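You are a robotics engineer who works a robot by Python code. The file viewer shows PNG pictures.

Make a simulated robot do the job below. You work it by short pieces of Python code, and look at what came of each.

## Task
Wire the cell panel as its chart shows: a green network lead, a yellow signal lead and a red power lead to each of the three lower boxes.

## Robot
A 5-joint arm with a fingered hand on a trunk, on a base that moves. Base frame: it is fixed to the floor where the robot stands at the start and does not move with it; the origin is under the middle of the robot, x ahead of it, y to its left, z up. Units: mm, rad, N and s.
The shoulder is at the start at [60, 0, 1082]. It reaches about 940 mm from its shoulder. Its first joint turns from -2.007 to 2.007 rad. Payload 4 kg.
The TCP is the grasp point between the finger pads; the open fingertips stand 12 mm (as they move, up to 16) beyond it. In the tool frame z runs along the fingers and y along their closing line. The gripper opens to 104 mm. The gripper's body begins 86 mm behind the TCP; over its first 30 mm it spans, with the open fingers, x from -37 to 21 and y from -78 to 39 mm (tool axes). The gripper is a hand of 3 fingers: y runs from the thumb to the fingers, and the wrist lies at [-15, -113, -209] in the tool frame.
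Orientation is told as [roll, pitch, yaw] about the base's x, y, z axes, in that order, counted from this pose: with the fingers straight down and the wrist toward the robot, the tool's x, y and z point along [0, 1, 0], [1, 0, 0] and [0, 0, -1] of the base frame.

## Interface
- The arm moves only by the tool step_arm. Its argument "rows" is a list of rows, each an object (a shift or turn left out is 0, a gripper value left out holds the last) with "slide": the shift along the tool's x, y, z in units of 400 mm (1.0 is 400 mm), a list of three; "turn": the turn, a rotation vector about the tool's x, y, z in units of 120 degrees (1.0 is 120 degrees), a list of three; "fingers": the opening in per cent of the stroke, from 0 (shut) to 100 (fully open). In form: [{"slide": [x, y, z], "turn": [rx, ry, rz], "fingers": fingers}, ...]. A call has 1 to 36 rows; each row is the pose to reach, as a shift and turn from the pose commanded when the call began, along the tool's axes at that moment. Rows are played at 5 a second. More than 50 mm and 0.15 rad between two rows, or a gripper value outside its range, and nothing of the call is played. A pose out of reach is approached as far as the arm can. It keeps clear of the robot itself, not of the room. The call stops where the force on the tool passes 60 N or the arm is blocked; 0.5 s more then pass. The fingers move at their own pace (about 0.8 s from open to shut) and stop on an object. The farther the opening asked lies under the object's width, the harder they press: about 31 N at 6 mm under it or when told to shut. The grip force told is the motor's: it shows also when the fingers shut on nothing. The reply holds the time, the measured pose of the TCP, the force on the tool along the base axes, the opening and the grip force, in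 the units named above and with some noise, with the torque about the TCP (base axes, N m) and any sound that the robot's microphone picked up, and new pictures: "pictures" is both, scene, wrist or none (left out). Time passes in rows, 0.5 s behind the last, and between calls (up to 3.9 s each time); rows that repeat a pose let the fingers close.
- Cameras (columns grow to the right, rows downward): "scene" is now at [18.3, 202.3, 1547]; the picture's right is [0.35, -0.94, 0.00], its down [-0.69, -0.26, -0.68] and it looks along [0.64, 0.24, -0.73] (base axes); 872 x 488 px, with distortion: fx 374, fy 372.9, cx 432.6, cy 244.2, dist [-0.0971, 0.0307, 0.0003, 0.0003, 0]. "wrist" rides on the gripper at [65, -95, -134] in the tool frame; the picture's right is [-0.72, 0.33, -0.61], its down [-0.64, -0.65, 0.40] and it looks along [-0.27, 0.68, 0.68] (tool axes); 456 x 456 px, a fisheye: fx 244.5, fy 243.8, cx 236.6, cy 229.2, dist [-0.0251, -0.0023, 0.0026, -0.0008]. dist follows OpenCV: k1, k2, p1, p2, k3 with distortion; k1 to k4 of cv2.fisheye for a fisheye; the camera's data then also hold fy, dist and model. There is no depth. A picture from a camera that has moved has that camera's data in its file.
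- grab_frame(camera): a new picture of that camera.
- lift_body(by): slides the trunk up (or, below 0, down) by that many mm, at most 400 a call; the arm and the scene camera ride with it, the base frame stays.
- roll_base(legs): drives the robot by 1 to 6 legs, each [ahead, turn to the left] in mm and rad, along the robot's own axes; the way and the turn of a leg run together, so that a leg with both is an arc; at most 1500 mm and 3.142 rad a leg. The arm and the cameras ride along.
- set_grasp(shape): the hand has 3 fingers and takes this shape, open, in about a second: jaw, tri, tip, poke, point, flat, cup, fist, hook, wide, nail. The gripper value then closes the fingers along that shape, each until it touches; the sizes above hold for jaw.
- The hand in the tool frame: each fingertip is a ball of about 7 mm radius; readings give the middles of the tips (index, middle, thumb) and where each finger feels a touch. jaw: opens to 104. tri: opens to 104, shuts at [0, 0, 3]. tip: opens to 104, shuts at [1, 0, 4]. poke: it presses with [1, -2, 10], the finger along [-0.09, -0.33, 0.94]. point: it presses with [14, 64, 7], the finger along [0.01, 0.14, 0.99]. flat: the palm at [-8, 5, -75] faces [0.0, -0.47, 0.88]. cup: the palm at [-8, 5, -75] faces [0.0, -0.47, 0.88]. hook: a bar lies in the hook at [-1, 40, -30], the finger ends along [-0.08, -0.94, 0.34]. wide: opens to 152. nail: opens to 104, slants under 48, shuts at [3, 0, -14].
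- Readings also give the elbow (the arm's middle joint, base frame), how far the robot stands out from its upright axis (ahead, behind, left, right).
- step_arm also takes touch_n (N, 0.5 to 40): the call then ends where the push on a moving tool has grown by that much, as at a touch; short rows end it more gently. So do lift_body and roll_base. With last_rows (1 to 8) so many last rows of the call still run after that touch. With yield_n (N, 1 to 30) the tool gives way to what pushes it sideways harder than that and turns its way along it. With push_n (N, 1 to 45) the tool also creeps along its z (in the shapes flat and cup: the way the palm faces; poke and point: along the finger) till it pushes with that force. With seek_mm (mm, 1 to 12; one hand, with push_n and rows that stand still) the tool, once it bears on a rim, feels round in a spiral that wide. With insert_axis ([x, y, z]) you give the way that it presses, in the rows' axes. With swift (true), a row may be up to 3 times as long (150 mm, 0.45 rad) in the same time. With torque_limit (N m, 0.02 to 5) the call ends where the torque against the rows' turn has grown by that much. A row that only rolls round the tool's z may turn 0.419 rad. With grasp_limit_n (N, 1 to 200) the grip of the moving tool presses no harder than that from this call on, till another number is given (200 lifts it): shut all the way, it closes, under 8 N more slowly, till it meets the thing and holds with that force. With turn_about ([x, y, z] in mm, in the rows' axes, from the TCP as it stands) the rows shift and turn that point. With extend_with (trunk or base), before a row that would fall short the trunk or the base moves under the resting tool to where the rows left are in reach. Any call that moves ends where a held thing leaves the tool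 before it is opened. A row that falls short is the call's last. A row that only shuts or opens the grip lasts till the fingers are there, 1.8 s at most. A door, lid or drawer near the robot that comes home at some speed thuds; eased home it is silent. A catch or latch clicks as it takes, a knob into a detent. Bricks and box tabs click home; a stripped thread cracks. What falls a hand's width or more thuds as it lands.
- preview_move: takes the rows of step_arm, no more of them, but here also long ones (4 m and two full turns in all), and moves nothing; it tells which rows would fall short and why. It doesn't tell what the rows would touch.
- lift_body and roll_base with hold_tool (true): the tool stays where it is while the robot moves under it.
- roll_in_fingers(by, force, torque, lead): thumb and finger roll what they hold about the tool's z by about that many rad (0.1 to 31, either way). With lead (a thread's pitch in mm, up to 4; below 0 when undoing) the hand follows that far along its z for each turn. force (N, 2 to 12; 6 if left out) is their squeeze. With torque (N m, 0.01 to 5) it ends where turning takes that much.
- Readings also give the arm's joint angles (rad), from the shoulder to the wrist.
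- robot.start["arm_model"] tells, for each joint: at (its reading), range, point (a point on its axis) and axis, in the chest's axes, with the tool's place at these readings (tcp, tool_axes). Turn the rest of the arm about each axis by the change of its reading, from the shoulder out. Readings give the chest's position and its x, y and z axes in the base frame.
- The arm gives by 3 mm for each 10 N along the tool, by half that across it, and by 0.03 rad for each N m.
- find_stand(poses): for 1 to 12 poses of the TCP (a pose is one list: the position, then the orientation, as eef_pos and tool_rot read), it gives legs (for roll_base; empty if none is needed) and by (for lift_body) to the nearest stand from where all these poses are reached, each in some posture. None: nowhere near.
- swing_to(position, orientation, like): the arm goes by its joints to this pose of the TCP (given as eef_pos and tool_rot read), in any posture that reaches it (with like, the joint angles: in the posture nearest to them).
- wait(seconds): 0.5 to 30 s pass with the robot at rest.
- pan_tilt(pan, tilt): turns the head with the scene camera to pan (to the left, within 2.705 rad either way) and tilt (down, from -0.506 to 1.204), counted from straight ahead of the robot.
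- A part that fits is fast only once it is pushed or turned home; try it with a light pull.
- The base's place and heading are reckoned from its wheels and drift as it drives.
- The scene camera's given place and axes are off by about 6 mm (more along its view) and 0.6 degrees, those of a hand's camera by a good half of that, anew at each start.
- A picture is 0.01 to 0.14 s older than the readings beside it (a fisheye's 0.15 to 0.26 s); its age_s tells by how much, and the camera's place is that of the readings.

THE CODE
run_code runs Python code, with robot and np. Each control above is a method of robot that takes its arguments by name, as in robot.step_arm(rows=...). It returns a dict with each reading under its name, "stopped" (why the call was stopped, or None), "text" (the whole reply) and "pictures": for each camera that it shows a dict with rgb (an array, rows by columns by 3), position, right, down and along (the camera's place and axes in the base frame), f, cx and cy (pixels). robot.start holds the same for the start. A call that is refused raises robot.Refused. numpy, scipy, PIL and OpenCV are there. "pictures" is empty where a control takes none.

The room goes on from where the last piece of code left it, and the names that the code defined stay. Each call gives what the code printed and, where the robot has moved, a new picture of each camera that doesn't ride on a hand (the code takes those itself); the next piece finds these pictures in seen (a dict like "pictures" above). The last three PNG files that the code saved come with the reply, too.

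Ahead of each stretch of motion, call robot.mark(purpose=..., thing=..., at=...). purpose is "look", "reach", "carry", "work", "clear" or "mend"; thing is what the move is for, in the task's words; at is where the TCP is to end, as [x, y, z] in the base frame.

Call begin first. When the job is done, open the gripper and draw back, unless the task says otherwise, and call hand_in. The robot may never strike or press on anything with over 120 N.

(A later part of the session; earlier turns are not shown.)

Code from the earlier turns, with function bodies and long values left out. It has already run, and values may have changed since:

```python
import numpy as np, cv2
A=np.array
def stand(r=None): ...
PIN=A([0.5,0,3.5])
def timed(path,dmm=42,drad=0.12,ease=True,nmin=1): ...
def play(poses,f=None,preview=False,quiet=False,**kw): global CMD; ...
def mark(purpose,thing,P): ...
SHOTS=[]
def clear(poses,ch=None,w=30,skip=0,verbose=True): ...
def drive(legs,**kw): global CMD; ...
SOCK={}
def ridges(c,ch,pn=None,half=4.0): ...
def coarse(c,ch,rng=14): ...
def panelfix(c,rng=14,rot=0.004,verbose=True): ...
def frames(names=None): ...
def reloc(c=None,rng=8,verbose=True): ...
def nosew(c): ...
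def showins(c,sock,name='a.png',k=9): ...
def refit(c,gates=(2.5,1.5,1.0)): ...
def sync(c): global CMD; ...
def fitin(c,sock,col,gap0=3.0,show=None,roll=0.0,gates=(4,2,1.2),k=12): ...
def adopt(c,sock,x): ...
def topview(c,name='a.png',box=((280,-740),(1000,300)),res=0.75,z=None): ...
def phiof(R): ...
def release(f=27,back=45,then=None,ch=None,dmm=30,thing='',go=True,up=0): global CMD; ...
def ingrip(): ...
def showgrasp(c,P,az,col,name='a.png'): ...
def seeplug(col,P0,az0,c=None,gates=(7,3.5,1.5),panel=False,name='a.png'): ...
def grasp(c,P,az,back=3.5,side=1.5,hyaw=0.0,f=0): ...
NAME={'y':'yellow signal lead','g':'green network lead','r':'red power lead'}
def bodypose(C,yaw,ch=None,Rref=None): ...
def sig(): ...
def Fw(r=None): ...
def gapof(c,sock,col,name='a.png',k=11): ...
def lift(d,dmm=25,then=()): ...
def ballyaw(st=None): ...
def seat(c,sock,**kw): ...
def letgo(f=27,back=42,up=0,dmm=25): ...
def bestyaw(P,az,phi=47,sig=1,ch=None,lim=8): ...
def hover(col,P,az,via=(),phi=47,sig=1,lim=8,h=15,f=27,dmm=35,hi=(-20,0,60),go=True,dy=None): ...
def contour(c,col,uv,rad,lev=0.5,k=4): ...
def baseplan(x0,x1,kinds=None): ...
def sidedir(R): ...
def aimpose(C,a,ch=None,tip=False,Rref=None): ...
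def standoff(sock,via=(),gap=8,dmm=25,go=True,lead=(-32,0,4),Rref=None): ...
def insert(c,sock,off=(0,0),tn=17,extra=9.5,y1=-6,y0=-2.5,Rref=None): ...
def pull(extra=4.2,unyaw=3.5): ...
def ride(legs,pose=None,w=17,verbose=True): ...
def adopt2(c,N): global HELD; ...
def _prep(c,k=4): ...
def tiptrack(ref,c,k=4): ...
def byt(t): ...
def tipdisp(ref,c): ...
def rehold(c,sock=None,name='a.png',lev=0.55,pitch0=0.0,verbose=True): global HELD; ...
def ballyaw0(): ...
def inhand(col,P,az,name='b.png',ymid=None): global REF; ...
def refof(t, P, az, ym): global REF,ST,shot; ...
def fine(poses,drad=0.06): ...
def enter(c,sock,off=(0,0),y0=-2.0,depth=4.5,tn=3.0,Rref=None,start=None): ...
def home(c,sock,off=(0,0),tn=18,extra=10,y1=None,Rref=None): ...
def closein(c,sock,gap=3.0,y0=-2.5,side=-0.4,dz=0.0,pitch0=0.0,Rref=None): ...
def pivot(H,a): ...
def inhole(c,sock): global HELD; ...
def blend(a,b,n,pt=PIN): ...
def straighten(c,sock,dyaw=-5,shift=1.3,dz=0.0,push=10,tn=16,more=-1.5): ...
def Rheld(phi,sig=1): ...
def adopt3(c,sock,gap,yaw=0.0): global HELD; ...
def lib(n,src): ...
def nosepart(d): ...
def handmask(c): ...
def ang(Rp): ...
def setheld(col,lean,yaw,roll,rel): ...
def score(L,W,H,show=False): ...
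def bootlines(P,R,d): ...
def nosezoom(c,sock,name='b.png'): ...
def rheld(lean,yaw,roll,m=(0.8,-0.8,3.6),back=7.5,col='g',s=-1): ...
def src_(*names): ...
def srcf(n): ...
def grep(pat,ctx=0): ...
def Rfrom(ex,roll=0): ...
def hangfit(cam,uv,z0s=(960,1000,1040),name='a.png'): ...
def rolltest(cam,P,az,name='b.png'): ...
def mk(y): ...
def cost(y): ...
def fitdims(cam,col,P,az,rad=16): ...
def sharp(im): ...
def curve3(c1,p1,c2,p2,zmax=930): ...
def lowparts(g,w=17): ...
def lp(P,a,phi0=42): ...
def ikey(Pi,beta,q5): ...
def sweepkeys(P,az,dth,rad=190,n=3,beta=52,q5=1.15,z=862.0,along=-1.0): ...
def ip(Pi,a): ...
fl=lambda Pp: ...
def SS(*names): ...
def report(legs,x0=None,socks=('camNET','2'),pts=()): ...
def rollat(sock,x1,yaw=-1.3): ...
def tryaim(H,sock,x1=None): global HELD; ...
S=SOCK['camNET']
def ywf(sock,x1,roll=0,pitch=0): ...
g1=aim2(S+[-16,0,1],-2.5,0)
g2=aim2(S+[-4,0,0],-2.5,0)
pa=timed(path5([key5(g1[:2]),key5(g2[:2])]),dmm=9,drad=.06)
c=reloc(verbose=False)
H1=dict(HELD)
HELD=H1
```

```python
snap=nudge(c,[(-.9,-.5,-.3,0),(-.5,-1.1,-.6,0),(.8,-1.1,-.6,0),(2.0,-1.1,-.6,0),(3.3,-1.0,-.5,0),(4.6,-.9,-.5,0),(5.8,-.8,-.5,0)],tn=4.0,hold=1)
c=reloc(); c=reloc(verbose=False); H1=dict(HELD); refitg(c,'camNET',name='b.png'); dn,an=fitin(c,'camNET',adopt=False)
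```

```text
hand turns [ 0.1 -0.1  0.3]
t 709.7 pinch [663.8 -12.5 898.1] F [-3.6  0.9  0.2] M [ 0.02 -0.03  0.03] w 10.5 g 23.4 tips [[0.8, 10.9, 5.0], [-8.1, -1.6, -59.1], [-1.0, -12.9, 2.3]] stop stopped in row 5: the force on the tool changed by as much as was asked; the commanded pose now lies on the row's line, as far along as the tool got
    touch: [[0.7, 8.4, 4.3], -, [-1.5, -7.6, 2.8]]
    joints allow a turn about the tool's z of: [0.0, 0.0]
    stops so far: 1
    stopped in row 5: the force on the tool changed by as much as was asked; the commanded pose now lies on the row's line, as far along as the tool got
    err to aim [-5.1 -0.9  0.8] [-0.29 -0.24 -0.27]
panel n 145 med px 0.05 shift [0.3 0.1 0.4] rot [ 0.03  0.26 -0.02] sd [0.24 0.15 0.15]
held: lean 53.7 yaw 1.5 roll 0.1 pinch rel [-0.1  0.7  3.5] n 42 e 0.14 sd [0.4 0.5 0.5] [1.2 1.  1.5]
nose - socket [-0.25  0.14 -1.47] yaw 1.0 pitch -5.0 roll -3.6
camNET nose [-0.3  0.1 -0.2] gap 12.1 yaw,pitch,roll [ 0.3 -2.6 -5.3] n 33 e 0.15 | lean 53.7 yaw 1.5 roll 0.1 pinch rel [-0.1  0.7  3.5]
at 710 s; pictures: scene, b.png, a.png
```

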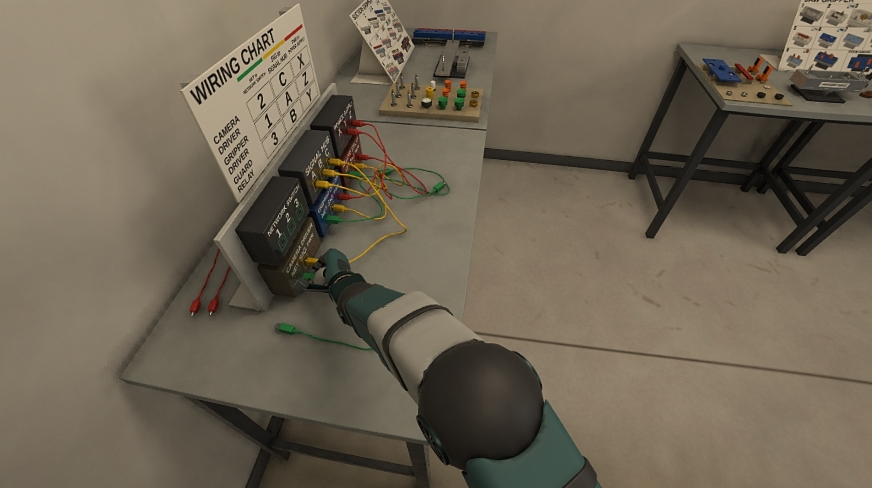

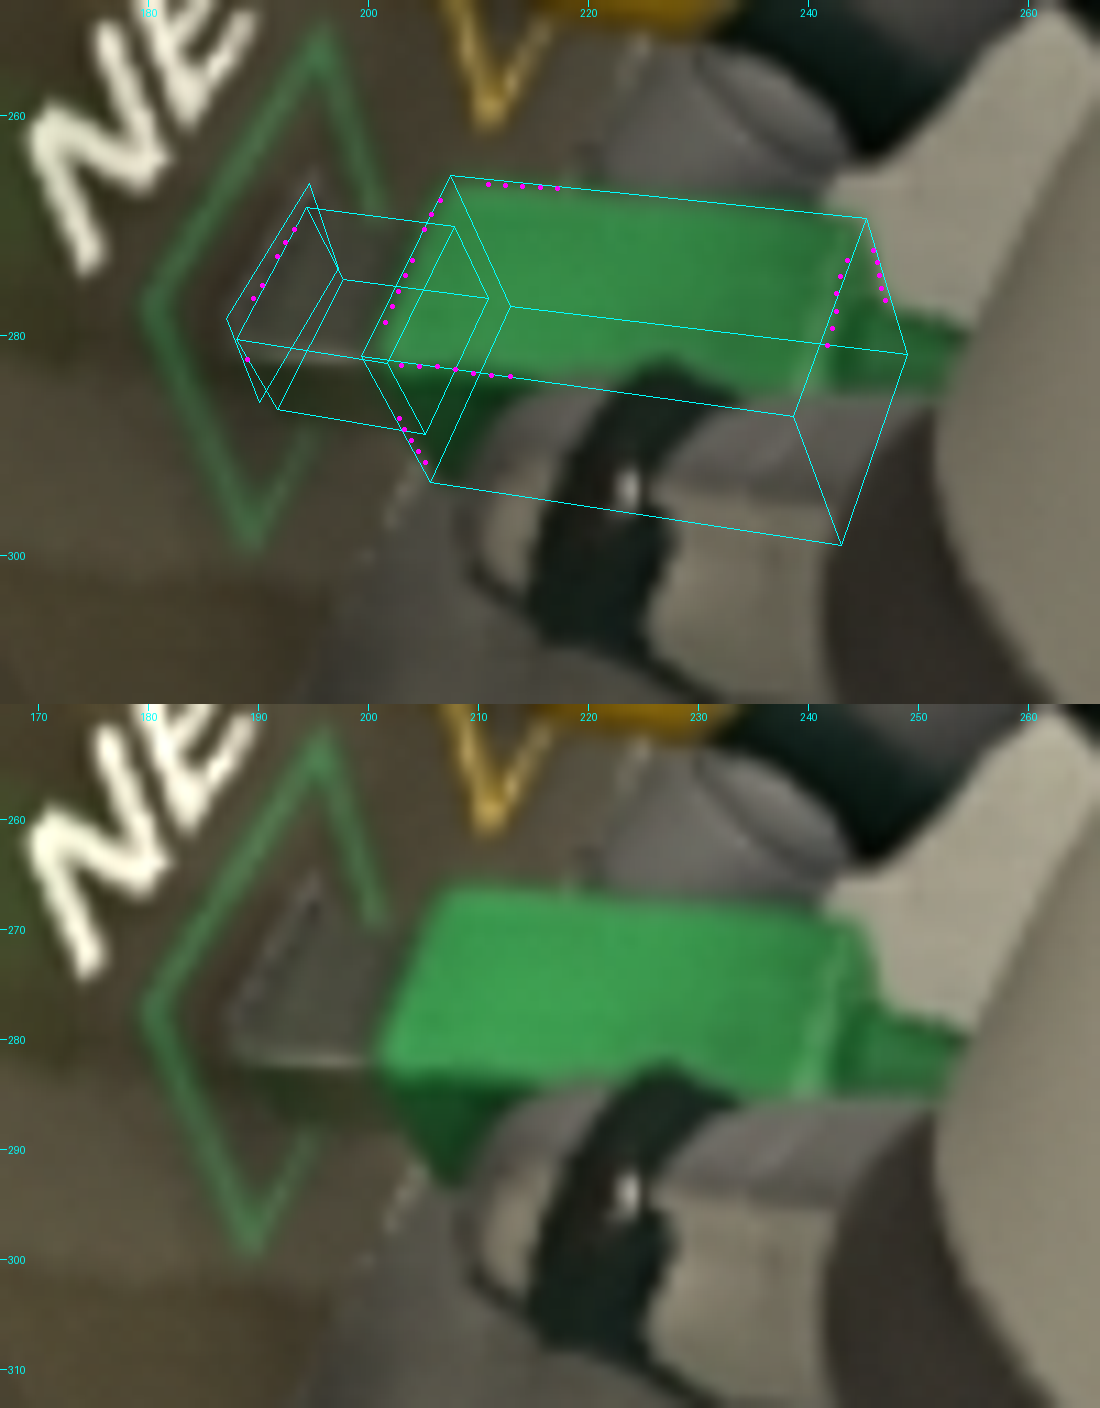

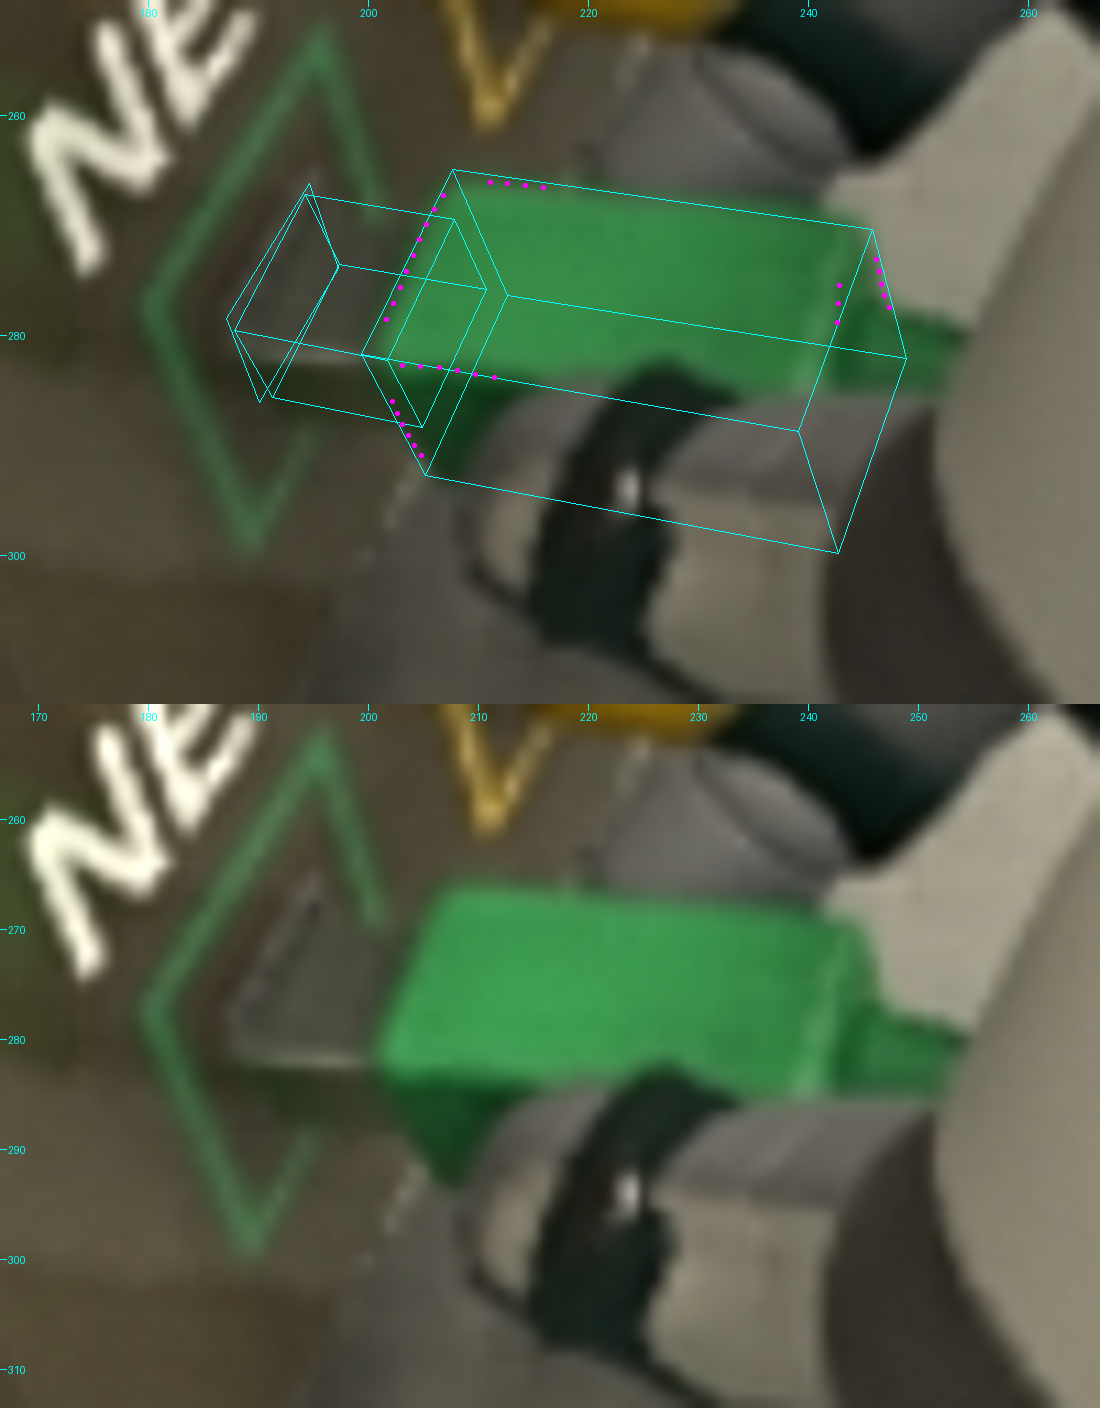

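```python
mark('mend',NAME['g'],S+[-32,0,3]); snap=nudge(c,[(-2,0,0,0),(-4,0,.3,0),(-5.5,0,.5,0)],tn=12,hold=1)
c=reloc(); c=reloc(verbose=False); refitg(c,'camNET'); losfix(); n,Rp=nosew(c); print((n-S).round(2),ang(Rp),ywf('camNET',stand()))
```

```text
hand turns [-0.1  0.1 -0.2]
t 710.9 pinch [660.1 -10.9 897.9] F [-0.5  0.3 -0.2] M [ 0.   -0.01 -0.02] w 10.5 g 14.3 tips [[0.5, 12.3, 4.2], [-9.1, -2.0, -59.5], [3.1, -14.5, 2.5]] stop None
    touch: [[2.3, 8.2, 4.2], -, [1.5, -8.9, 3.1]]
    joints allow a turn about the tool's z of: [0.0, 0.0]
    stops so far: 1
    err to aim [ 1.3  2.  -0.8] [ 0.   -0.33  0.03]
panel n 139 med px 0.05 shift [ 0.7 -0.7  1.1] rot [ 0.02  0.18 -0.03] sd [0.25 0.16 0.16]
held: lean 41.3 yaw 1.1 roll -4.1 pinch rel [-1.9  1.5  3.5] n 48 e 0.18 sd [0.4 0.5 0.6] [1.4 1.7 1.5]
nose - socket [-2.21  0.53  5.08] yaw 1.1 pitch 7.3 roll 0.3
[-2.79  1.5   6.33] [1.1 7.4 0.3] 4.8
at 711 s; pictures: scene, a.png
```

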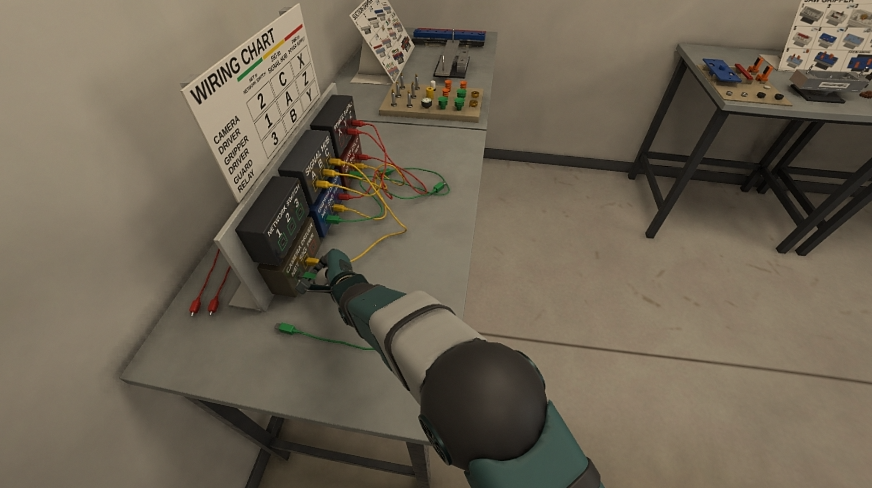

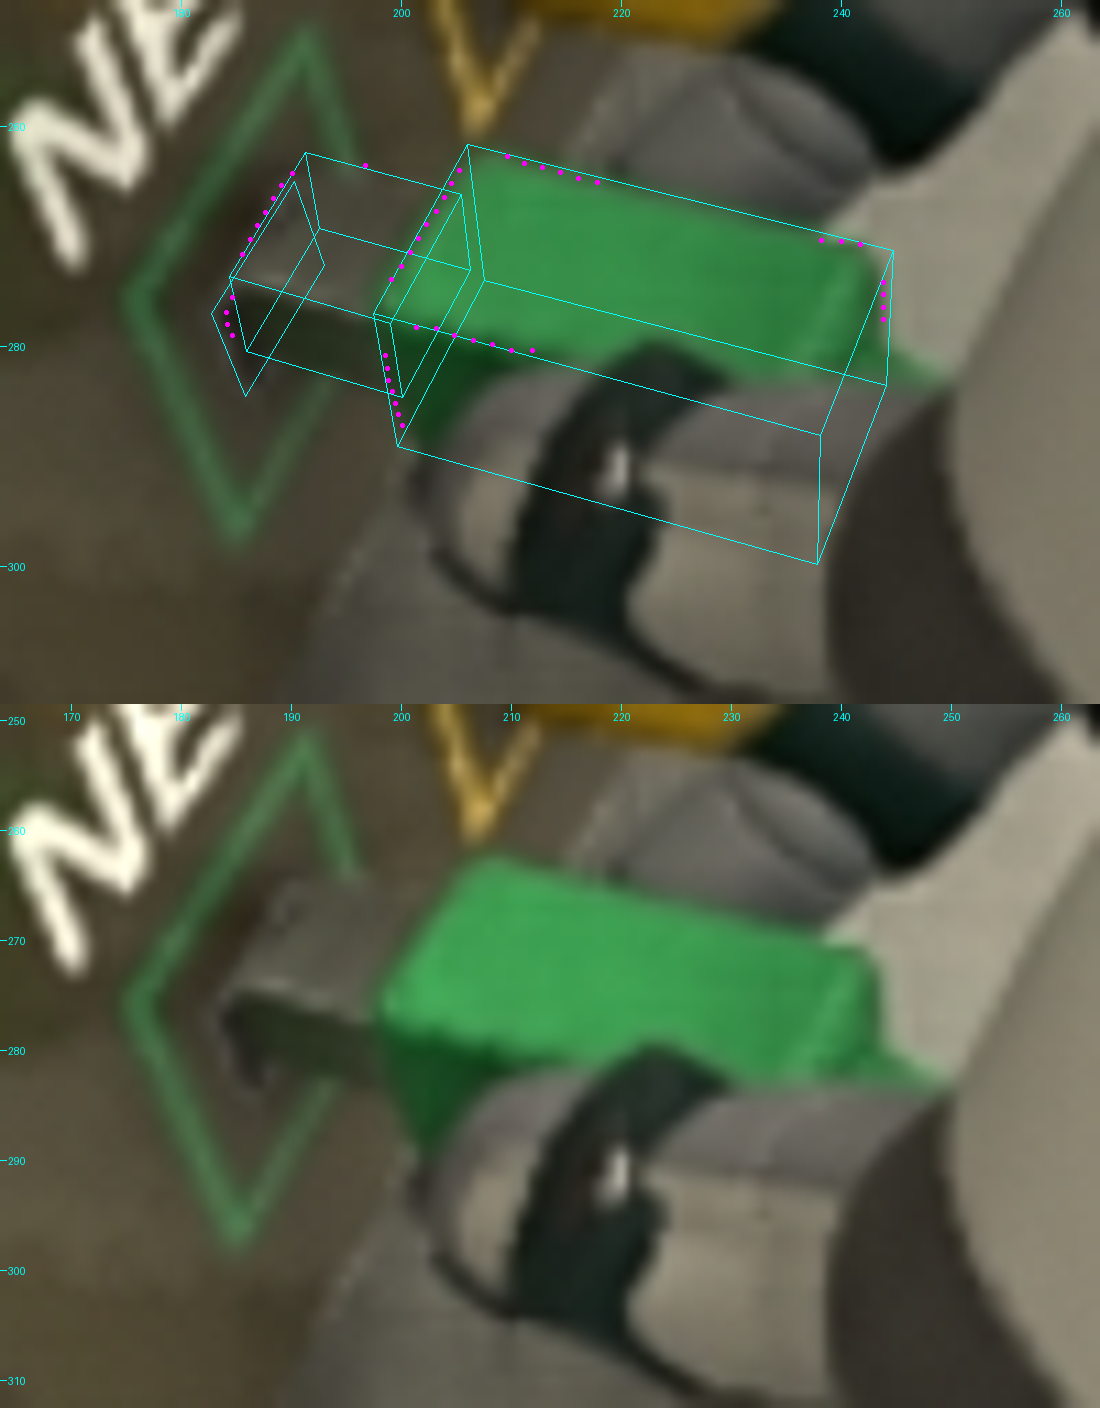

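```python
lib(72,'''
def bodyfit(c,starts=(0,.08,-.08),nose=False,boot=False,H=None):
    H=H or HELD; tc=toolcam(c); d=DIM['g']; P0,Rt=H['P'],H['R']; m=Rt.T@(PIN-P0)*[1,0,1]; out=[]
    B=[E6[0],E6[1],E6[2]]+[np.r_[-np.cross(e,m),e] for e in np.eye(3)]
    for a in starts:
        Ra=Rt@Ry(-a); Pa=P0+Rt@m-Ra@m
        for _ in range(3):
            (Pa,Ra),x,K,e,sd=edgefit(tc,Pa,Ra,d,B,iters=(2,1.2) if _==0 else (1.2,),prior=A([2,.8,.8,.1,.15,.1]),mask=handmask(c),nose=nose,boot=boot)
        out.append([np.degrees(np.arctan2(Ra[2,0],Ra[0,0])),np.degrees(np.arcsin(-Ra[1,0])),np.degrees(np.arcsin(-Ra[1,2])),len(K),e,*(Ra.T@(PIN-Pa))])
    return A(out)
''')
HH=dict(HELD,R=Rheld(45,0,-2)); HH['P']=PIN-HH['R']@A([-1.7,.8,2.6]); lastt=0
for s in SHOTS[335:]:
    if s.get('model')=='fisheye' or s['rgb'].shape[0]==456:
        if abs(s['st']['clock']-lastt)>.3:
            lastt=s['st']['clock']; print(round(lastt,1),s['st']['grasp_force'],bodyfit(s,H=HH).mean(0).round(2),bodyfit(s,H=HH,nose=True).mean(0)[:3].round(1))
```

```text
690.3 13.7 [44.54  4.82  3.34 41.    0.11 -2.08  0.85  2.48] [45.   4.5  3.1]
692.0 13.9 [45.15  2.99  1.42 39.    0.1  -2.01  0.85  2.93] [42.2  4.2  1.6]
695.3 13.9 [39.33  4.21 -0.25 36.33  0.13 -2.59  1.68  3.3 ] [40.7  2.9 -0.4]
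697.2 14.0 [40.56  2.73  0.38 36.33  0.15 -2.49  1.34  3.18] [43.8  1.2 -0.2]
698.4 14.7 [38.08  4.07 -0.47 32.33  0.12 -2.05  1.25  3.15] [42.5  1.1 -0.8]
699.8 20.8 [49.28  0.71 -1.26 34.67  0.16 -2.73  1.66  2.71] [51.  -1.2 -1.2]
701.2 29.7 [48.79 -3.43 -4.07 33.33  0.15 -1.25  1.06  3.1 ] [48.3 -2.7 -3.8]
702.9 14.3 [49.69 -4.45 -5.29 39.    0.11 -2.13  1.39  3.21] [48.9 -3.1 -5.6]
704.6 14.3 [49.33 -3.91 -5.54 43.33  0.13 -2.14  1.54  3.24] [48.6 -2.5 -5.8]
706.6 14.2 [48.94 -2.64 -3.64 41.67  0.15 -1.59  1.13  3.43] [48.3 -2.2 -3.4]
708.2 23.4 [52.49 -2.68 -2.4  35.33  0.13 -0.9   1.12  3.47] [48.2 -0.9 -1.8]
709.7 23.4 [53.48  3.67  1.13 34.    0.11 -0.2   1.16  3.77] [53.1  3.3  1.6]
710.9 14.3 [48.41 -3.47 -5.14 40.67  0.12 -2.63  1.4   3.3 ] [43.   0.4 -5.9]
at 711 s; pictures: none, as the robot has not moved
```

```python
lib(73,'''
def wipein(c,sock,yaw,pitch=-1.0,lo=(-.6,-.7),hi=(2.0,3.0),end=(.5,.9),tn=5.0,pre=(),depth=5.5):
    """touch low and right of the hole, wipe up and left under a light push, feed"""
    sync(c); S=SOCK[sock]; lo,hi,end=A(lo),A(hi),A(end)
    st=list(pre)+[(-1.6,*lo),(-.2,*lo)]+[(.7+1.2*t,*(lo+(hi-lo)*t)) for t in np.linspace(0.05,1,6)]+[(x,*(hi+(end-hi)*t)) for x,t in ((2.6,.2),(3.5,.6),(4.5,.9),(depth,1))]
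    poses=fine([aim2(S+A(s),yaw,pitch)[:2] for s in st]); mark('work',NAME[HELD['col']],poses[-1][0]); print(len(poses),'rows')
    return play(poses+poses[-1:],touch_n=tn)
def seeg(sock,depth=None):
    c=reloc(verbose=False); c=reloc(verbose=False); b=bodyfit(c).mean(0); print('body',b.round(2)); return c,b
''')
HELD=dict(HELD,R=Rheld(48.8,-3,-5)); HELD['P']=PIN-HELD['R']@A([-2.3,1.0,2.9]); fixg(c,48.8,-3,-5,'camNET'); print(np.degrees(aim2(S,-2.3,-1)[2]))
r=wipein(c,'camNET',-2.3,pre=[(-3,-.4,0.3)]); c,b=seeg('camNET'); fixg(c,*b[:3],'camNET'); dn,an=fitin(c,'camNET',adopt=False)
```

```text
lean 48.8 yaw -3.0 roll -5.0 pinch rel [-1.9  0.4  1.9] n 48 e 0.143
nose [-2.52 -0.61  3.04] [-3.4  0.1  1.4]
0.2117337214828728
13 rows
t 713.8 pinch [665.7 -13.4 898.3] F [-3.5 -3.6  0.3] M [ 0.02 -0.03 -0.09] w 9.4 g 30.8 tips [[1.1, 10.6, 3.8], [-8.4, -2.2, -58.6], [-0.9, -13.0, 2.2]] stop None
    touch: [[0.5, 7.5, 3.6], -, [-1.9, -7.6, 1.6]]
    joints allow a turn about the tool's z of: [0.0, 0.0]
    stops so far: 1
    err to aim [-2.2 -1.9  1. ] [-0.41 -0.2  -0.12]
body [57.28 -2.66  0.15 40.    0.13 -0.4   0.53  2.98]
lean 57.3 yaw -2.7 roll 0.1 pinch rel [-0.3  0.3  2.6] n 52 e 0.169
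nose [-0.84 -1.   -3.72] [-2.7 -9.6 -4.9]
camNET nose [-3.5  0.3  0.3] gap 15.3 yaw,pitch,roll [ -8.9 -10.8  -6.1] n 41 e 0.22 | lean 57.3 yaw -2.7 roll 0.1 pinch rel [-0.3  0.3  2.6]
at 714 s; pictures: scene, a.png
```

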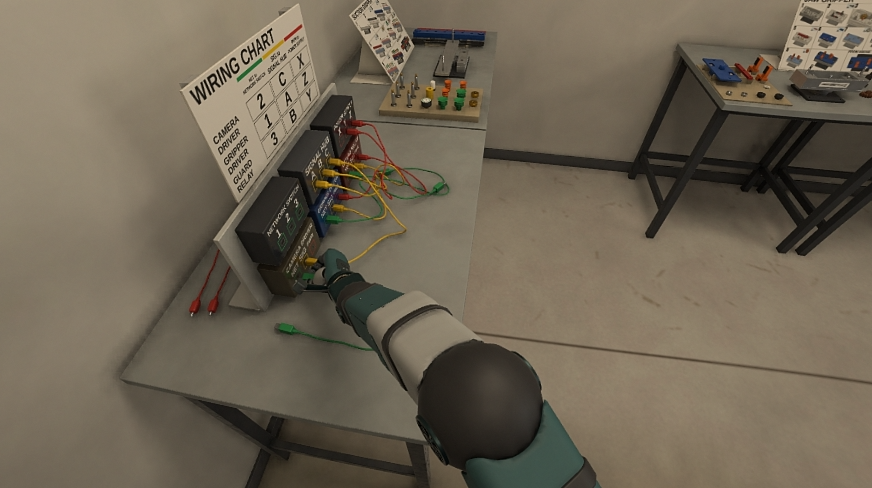

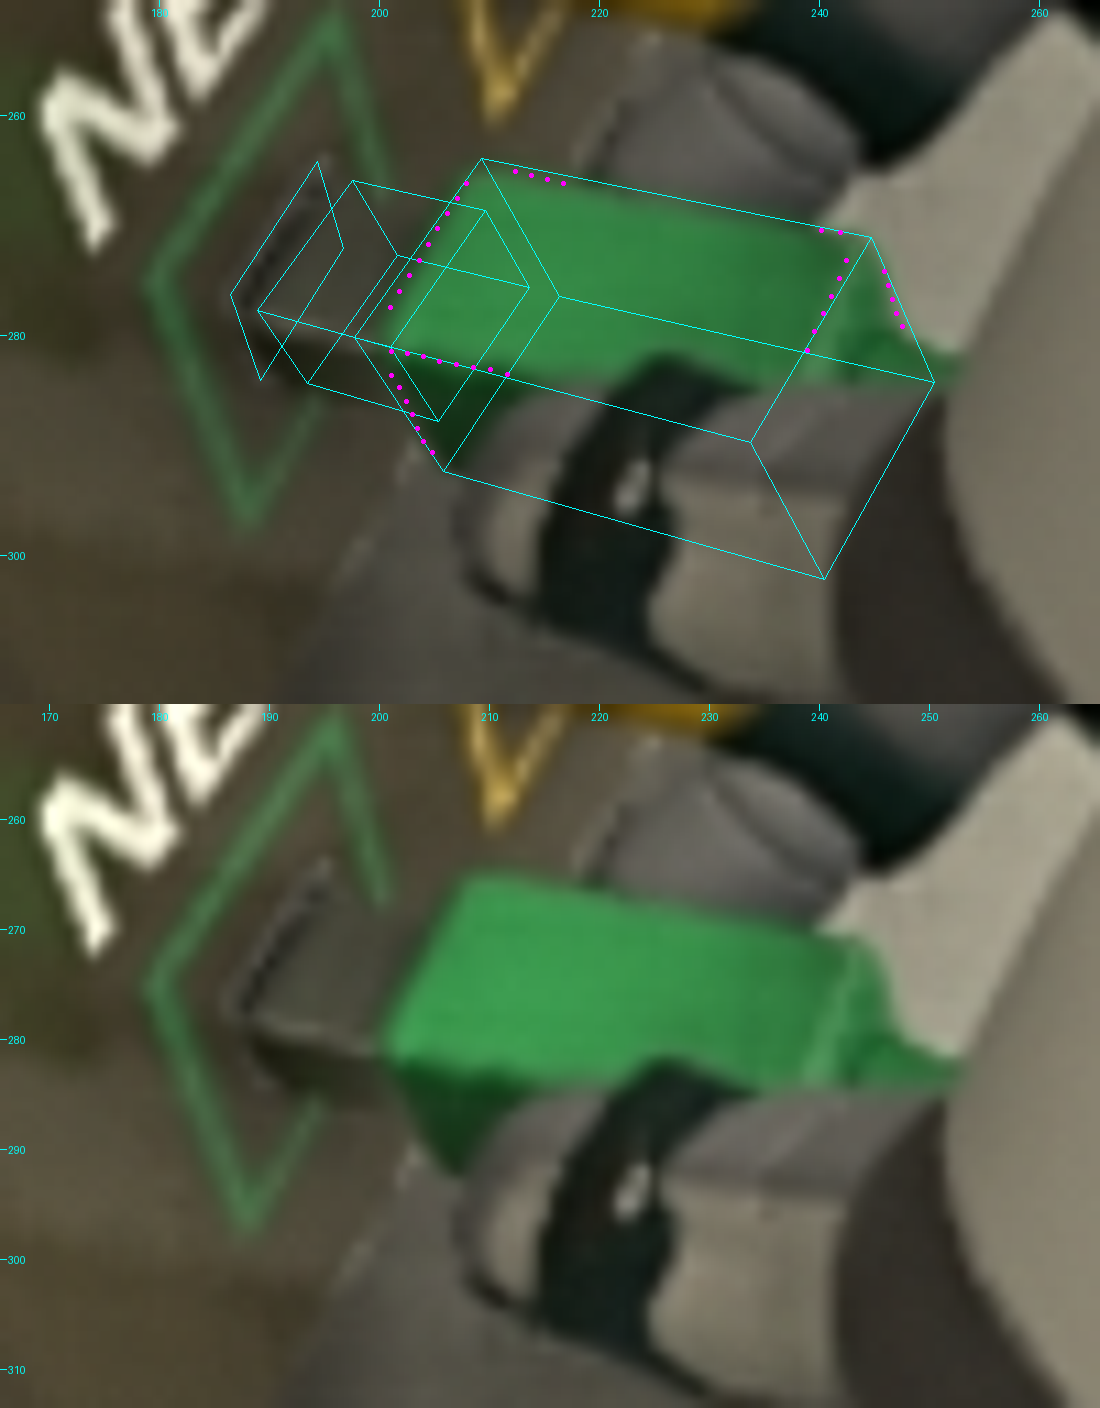

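```python
mark('mend',NAME['g'],S+[-32,0,3]); snap=nudge(c,[(-2,-.5,0,0),(-4.5,-.8,-.5,0),(-7,-.8,-1.0,0)],tn=12,hold=1)
HELD=dict(HELD,R=Rheld(49.5,-3,-4)); HELD['P']=PIN-HELD['R']@A([-1.8,1.0,2.9]); c,b=seeg('camNET'); fixg(c,*b[:3],'camNET')
def showheld(c,sock,name='a.png'):
    p,R=c['tool']; S=SOCK[sock]; showbox(c['fix'],p+R@HELD['P'],R@HELD['R'],np.zeros((0,2)),name,extra=[[S+[0,a*6.5,b*4.5] for a,b in ((1,1),(1,-1),(-1,-1),(-1,1),(1,1))]])
showheld(c,'camNET')
```

```text
hand turns [-0.1  0.1 -0.2]
t 715.8 pinch [658.9 -12.5 896.6] F [-0.1 -0.   0.7] M [ 0.03 -0.03 -0.01] w 12.5 g 13.8 tips [[1.1, 10.6, 3.8], [-8.4, -2.2, -58.6], [2.2, -13.4, 3.2]] stop None
    touch: [[1.2, 7.2, 4.1], -, [0.5, -9.1, 1.7]]
    joints allow a turn about the tool's z of: [0.0, 0.0]
    stops so far: 1
    err to aim [1.8 1.  0.4] [-0.07 -0.17 -0.06]
body [50.75 -2.79 -4.14 36.33  0.09 -1.58  1.13  3.37]
lean 50.8 yaw -2.8 roll -4.1 pinch rel [-1.   0.3  2.3] n 44 e 0.117
nose [-4.29 -0.44 -3.18] [-2.5 -3.3 -0.4]
at 716 s; pictures: scene, a.png
```

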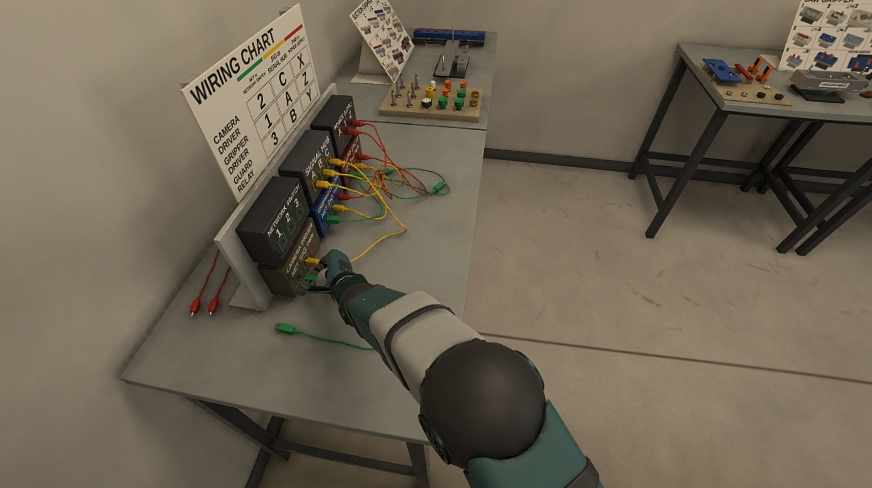

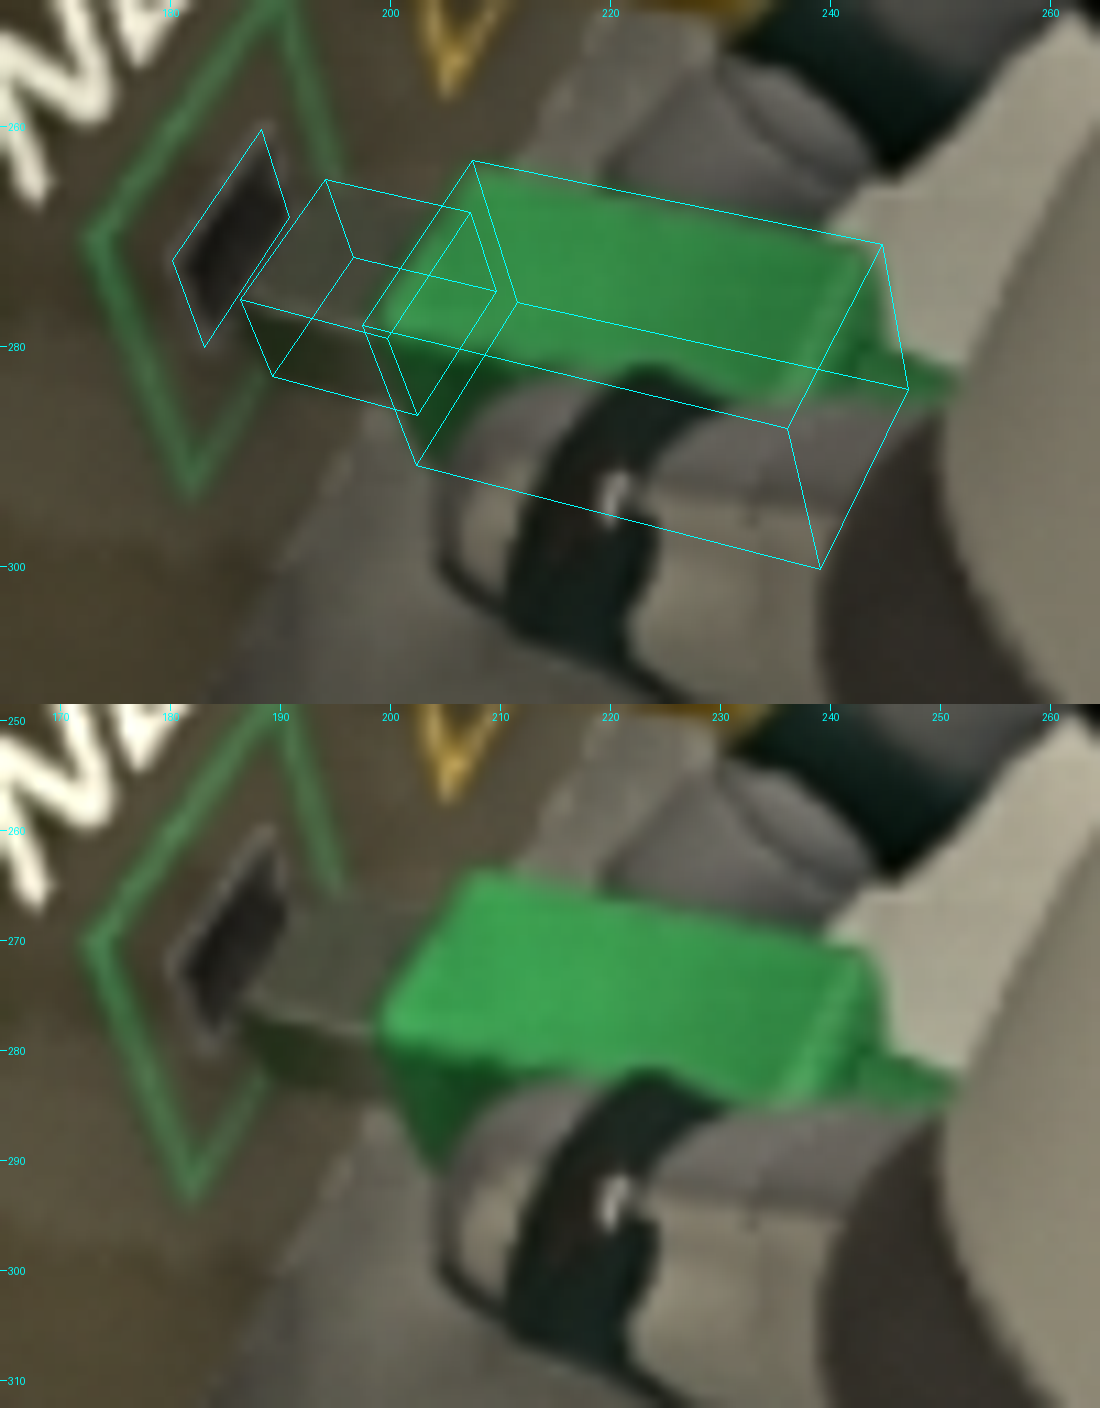

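```python
lib(74,'''
def sety(y=.85):
    """slide the held plug along the line of sight till the pinch is y beside its axis"""
    global HELD
    v=HELD['P']-MC_t; e=HELD['R'][:,1]; t=(e@(PIN-HELD['P'])-y)/(e@v); HELD=dict(HELD,P=HELD['P']+v*t)
def showheld(c,sock,name='a.png'):
    p,R=c['tool']; S=SOCK[sock]; showbox(c['fix'],p+R@HELD['P'],R@HELD['R'],np.zeros((0,2)),name,extra=[[S+[0,a*6.5,b*4.5] for a,b in ((1,1),(1,-1),(-1,-1),(-1,1),(1,1))]])
def placeg(c,sock,h,y=.85):
    fixg(c,*h); sety(y); n,Rp=nosew(c); print('NOSE',(n-SOCK[sock]).round(2),ang(Rp)); showheld(c,sock); return n-SOCK[sock]
''')
placeg(c,'camNET',(50,-2.9,-4.3)); print(np.degrees(aim2(S,-2.9,1)[2]))
sync(c); poses=fine([aim2(S+A(s),-2.9,1)[:2] for s in ((-3.6,-.2,-1),(-2.9,0,.3),(-2.0,0,.3))]); mark('work',NAME['g'],poses[-1][0]); r=play(poses+poses[-1:],touch_n=3)
c,b=seeg('camNET'); dn=placeg(c,'camNET',(50,-2.9,-4.3))
```

```text
lean 50.0 yaw -2.9 roll -4.3 pinch rel [-1.   0.3  2.4] n 45 e 0.146
NOSE [-3.98 -1.01 -3.63] [-2.6 -2.6 -0.2]
-1.691539661123947
t 717.1 pinch [659.9 -10.1 897.2] F [-0.1 -0.7 -0.4] M [-0.    0.01 -0.01] w 12.6 g 14.7 tips [[1.1, 10.6, 3.8], [-8.4, -2.2, -58.6], [1.6, -14.4, 3.9]] stop None
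    touch: [[1.3, 7.5, 3.3], -, [0.5, -9.4, 3.2]]
    joints allow a turn about the tool's z of: [0.0, 0.0]
    stops so far: 1
    err to aim [-1.1  1.   0.4] [ 0.13 -0.53 -0.29]
body [52.74 -4.27 -1.8  39.67  0.12 -1.49  0.76  3.89]
lean 50.0 yaw -2.9 roll -4.3 pinch rel [-0.7  0.1  3.1] n 52 e 0.138
NOSE [-2.29 -0.59 -0.73] [-3.1  1.1 -1.8]
at 717 s; pictures: scene, a.png
```

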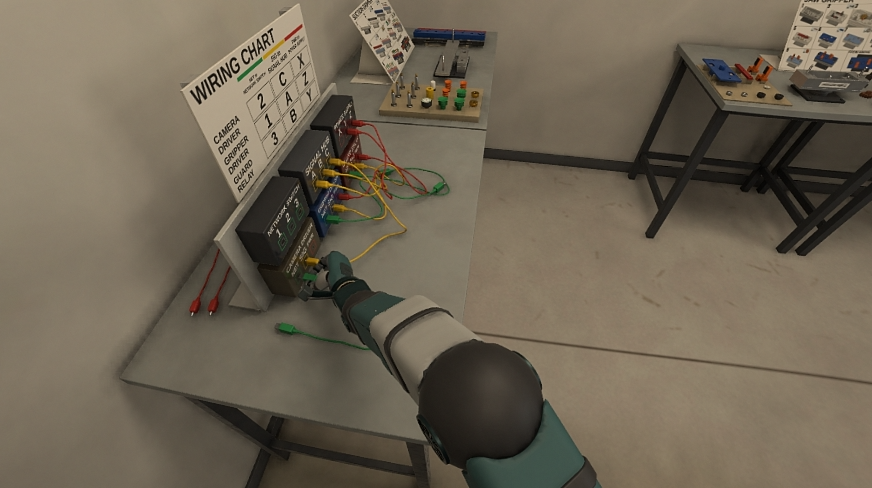

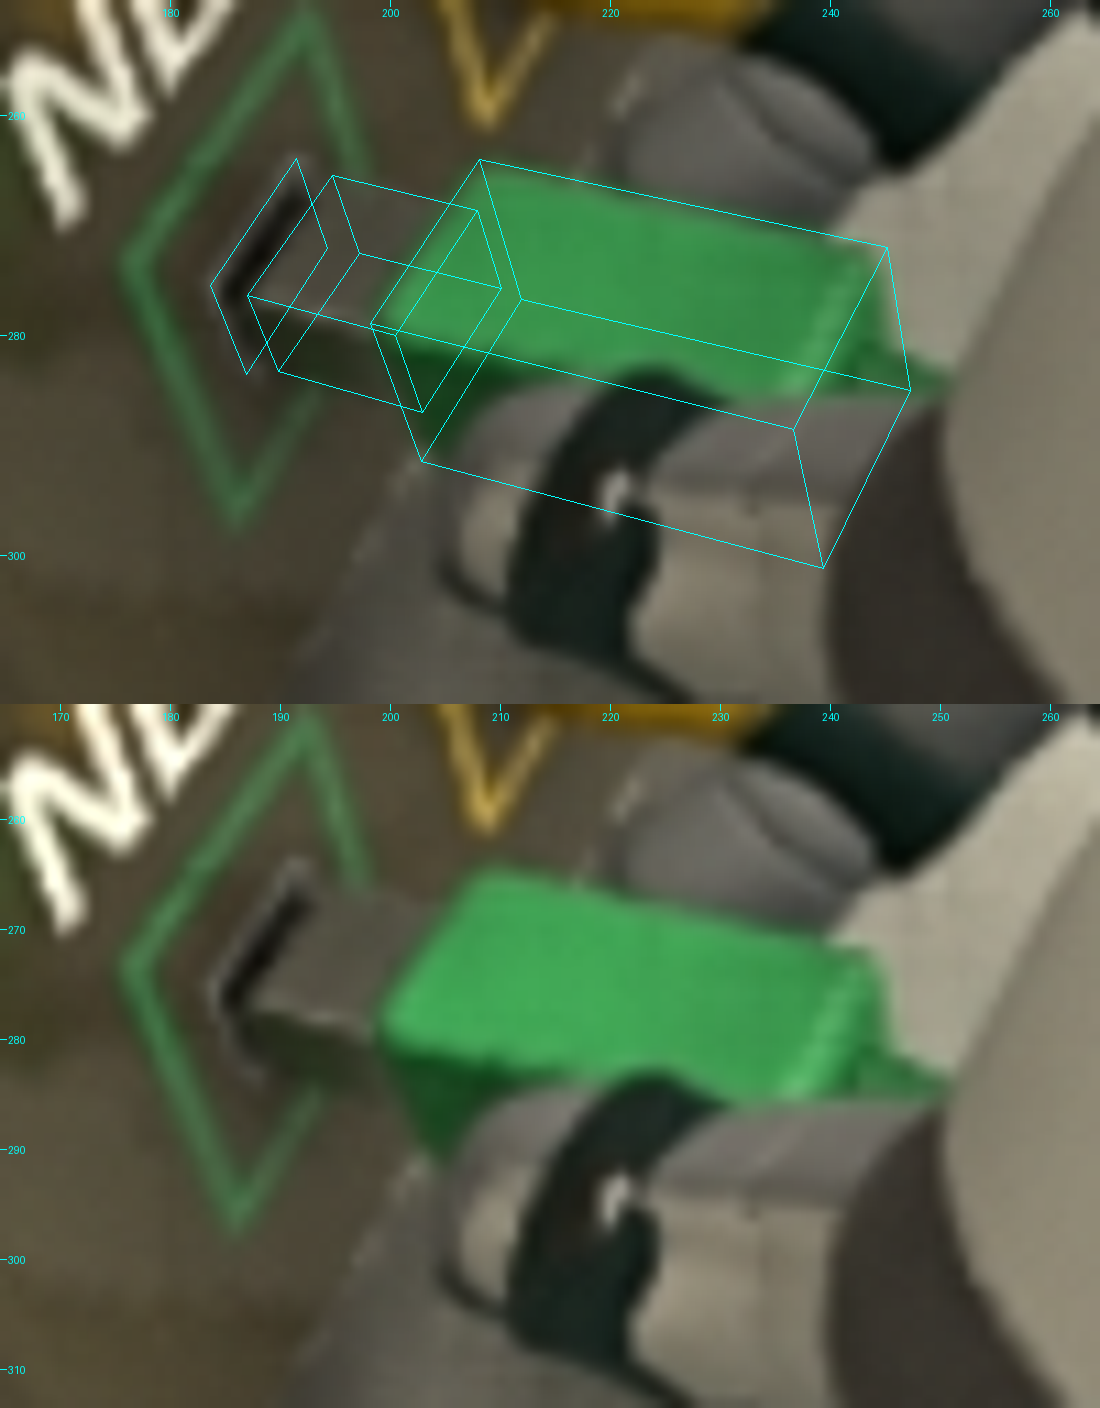

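```python
snap=nudge(c,[(.5,.3,.7,0),(1.4,.35,.75,0),(2.3,.35,.75,0),(3.2,.35,.75,0),(4.2,.35,.75,0),(5.4,.4,.75,0),(6.8,.5,.8,0)],tn=2.2,hold=1)
c,b=seeg('camNET'); dn=placeg(c,'camNET',b[:3],y=.4)
```

```text
hand turns [ 0.1 -0.1  0.4]
t 718.8 pinch [662.  -11.  899.3] F [-2.  -1.3 -0.6] M [-0.03 -0.01  0.01] w 12.2 g 18.8 tips [[4.7, 10.8, 4.3], [-8.4, -2.2, -58.6], [-1.5, -13.5, 2.2]] stop stopped in row 6: the force on the tool changed by as much as was asked; the commanded pose now lies on the row's line, as far along as the tool got
    touch: [[3.9, 6.9, 3.4], -, [-2.0, -7.6, 1.6]]
    joints allow a turn about the tool's z of: [0.0, 0.0]
    stops so far: 1
    stopped in row 6: the force on the tool changed by as much as was asked; the commanded pose now lies on the row's line, as far along as the tool got
    err to aim [-5.7  0.1  1.9] [-0.1  -0.25 -0.37]
body [53.14  5.38  8.99 29.67  0.13 -0.88  1.07  4.25]
lean 53.1 yaw 5.4 roll 9.0 pinch rel [-0.1 -0.1  2.2] n 48 e 0.171
NOSE [-1.11  4.01 -0.01] [  4.9  -2.8 -14.9]
at 719 s; pictures: scene, a.png
```

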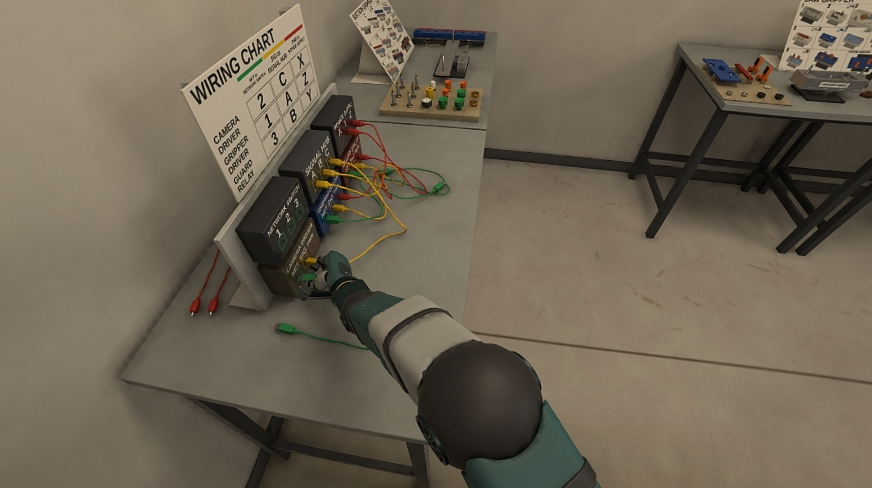

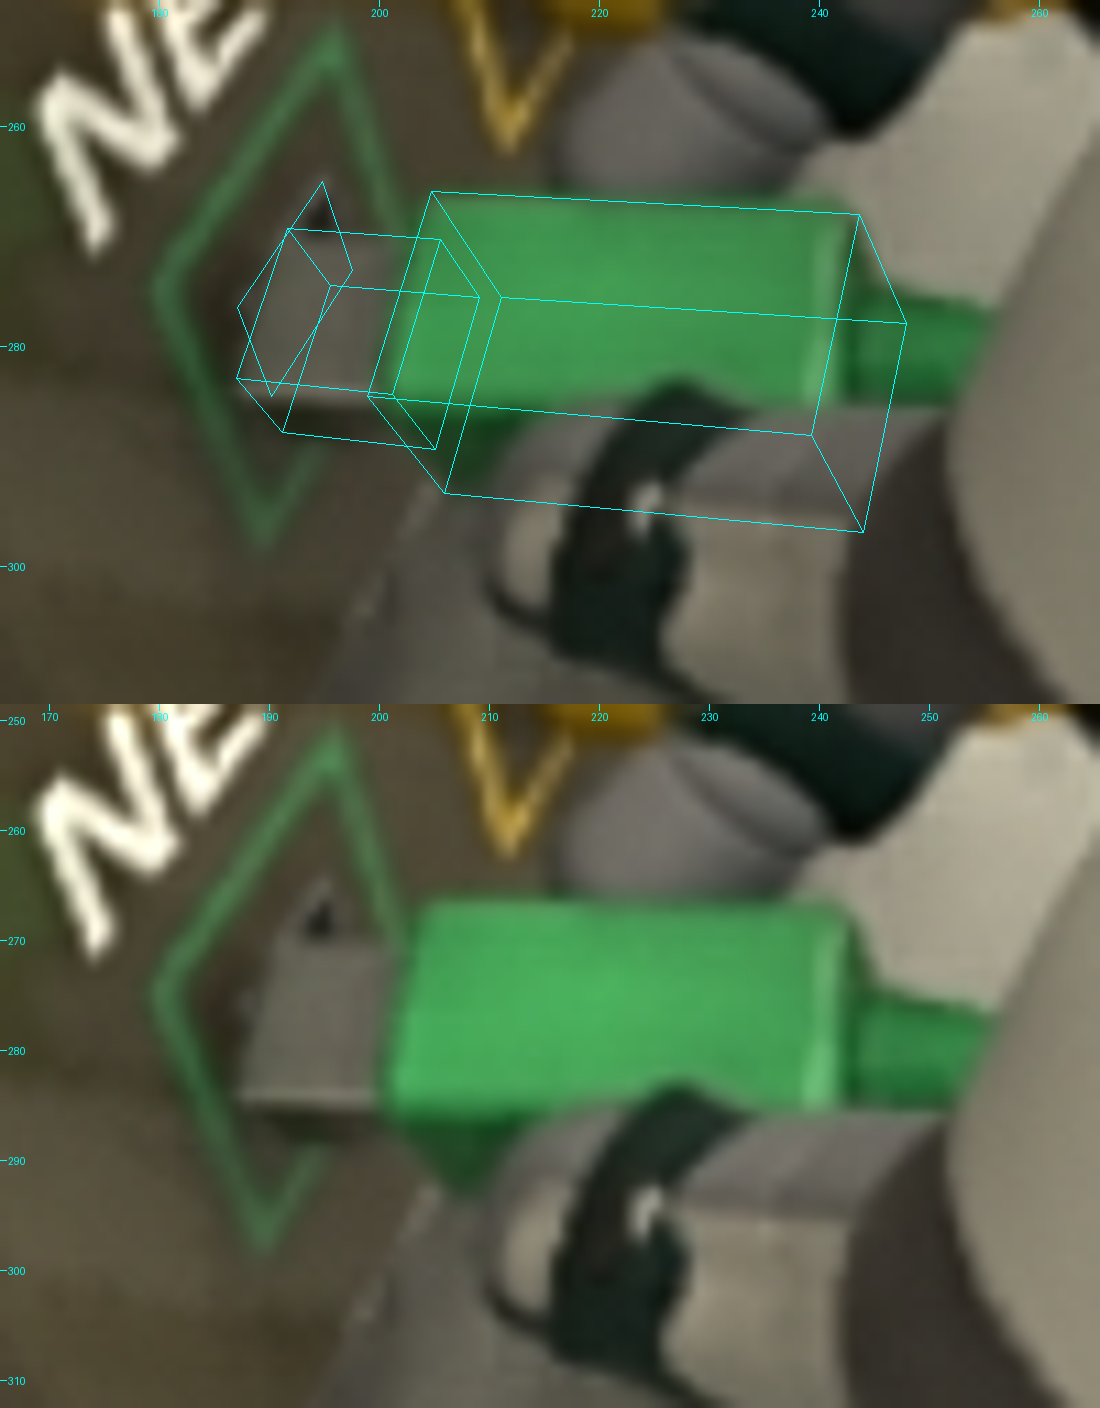

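```python
mark('mend',NAME['g'],S+[-34,0,3]); snap=nudge(c,[(-2,0,0,0),(-5,0,0,0),(-8,0,0,0)],tn=12,hold=1)
Hk=dict(HELD); HELD=dict(HELD,R=Rheld(51,0,0)); HELD['P']=PIN-HELD['R']@A([-1.4,.8,3.4]); c,b=seeg('camNET'); dn=placeg(c,'camNET',b[:3],y=.5)
```

```text
hand turns [-0.1  0.1 -0.2]
t 720.3 pinch [655.  -10.4 899.1] F [ 0.  -0.8  0.1] M [-0.01 -0.02 -0.01] w 13.0 g 14.4 tips [[1.5, 12.1, 2.9], [-8.4, -2.2, -58.6], [3.5, -13.5, 3.1]] stop None
    touch: [[0.7, 7.4, 2.6], -, [2.1, -8.6, 2.0]]
    joints allow a turn about the tool's z of: [0.0, 0.0]
    stops so far: 1
    err to aim [0.2 0.2 0.9] [-0.11 -0.36  0.01]
body [50.36 -7.75 -4.86 39.    0.09 -2.26  1.51  3.36]
lean 50.4 yaw -7.7 roll -4.9 pinch rel [-1.4  0.5  2.1] n 49 e 0.095
NOSE [-7.82 -0.79  2.93] [-8.2  1.3 -1.3]
at 720 s; pictures: scene, a.png
```

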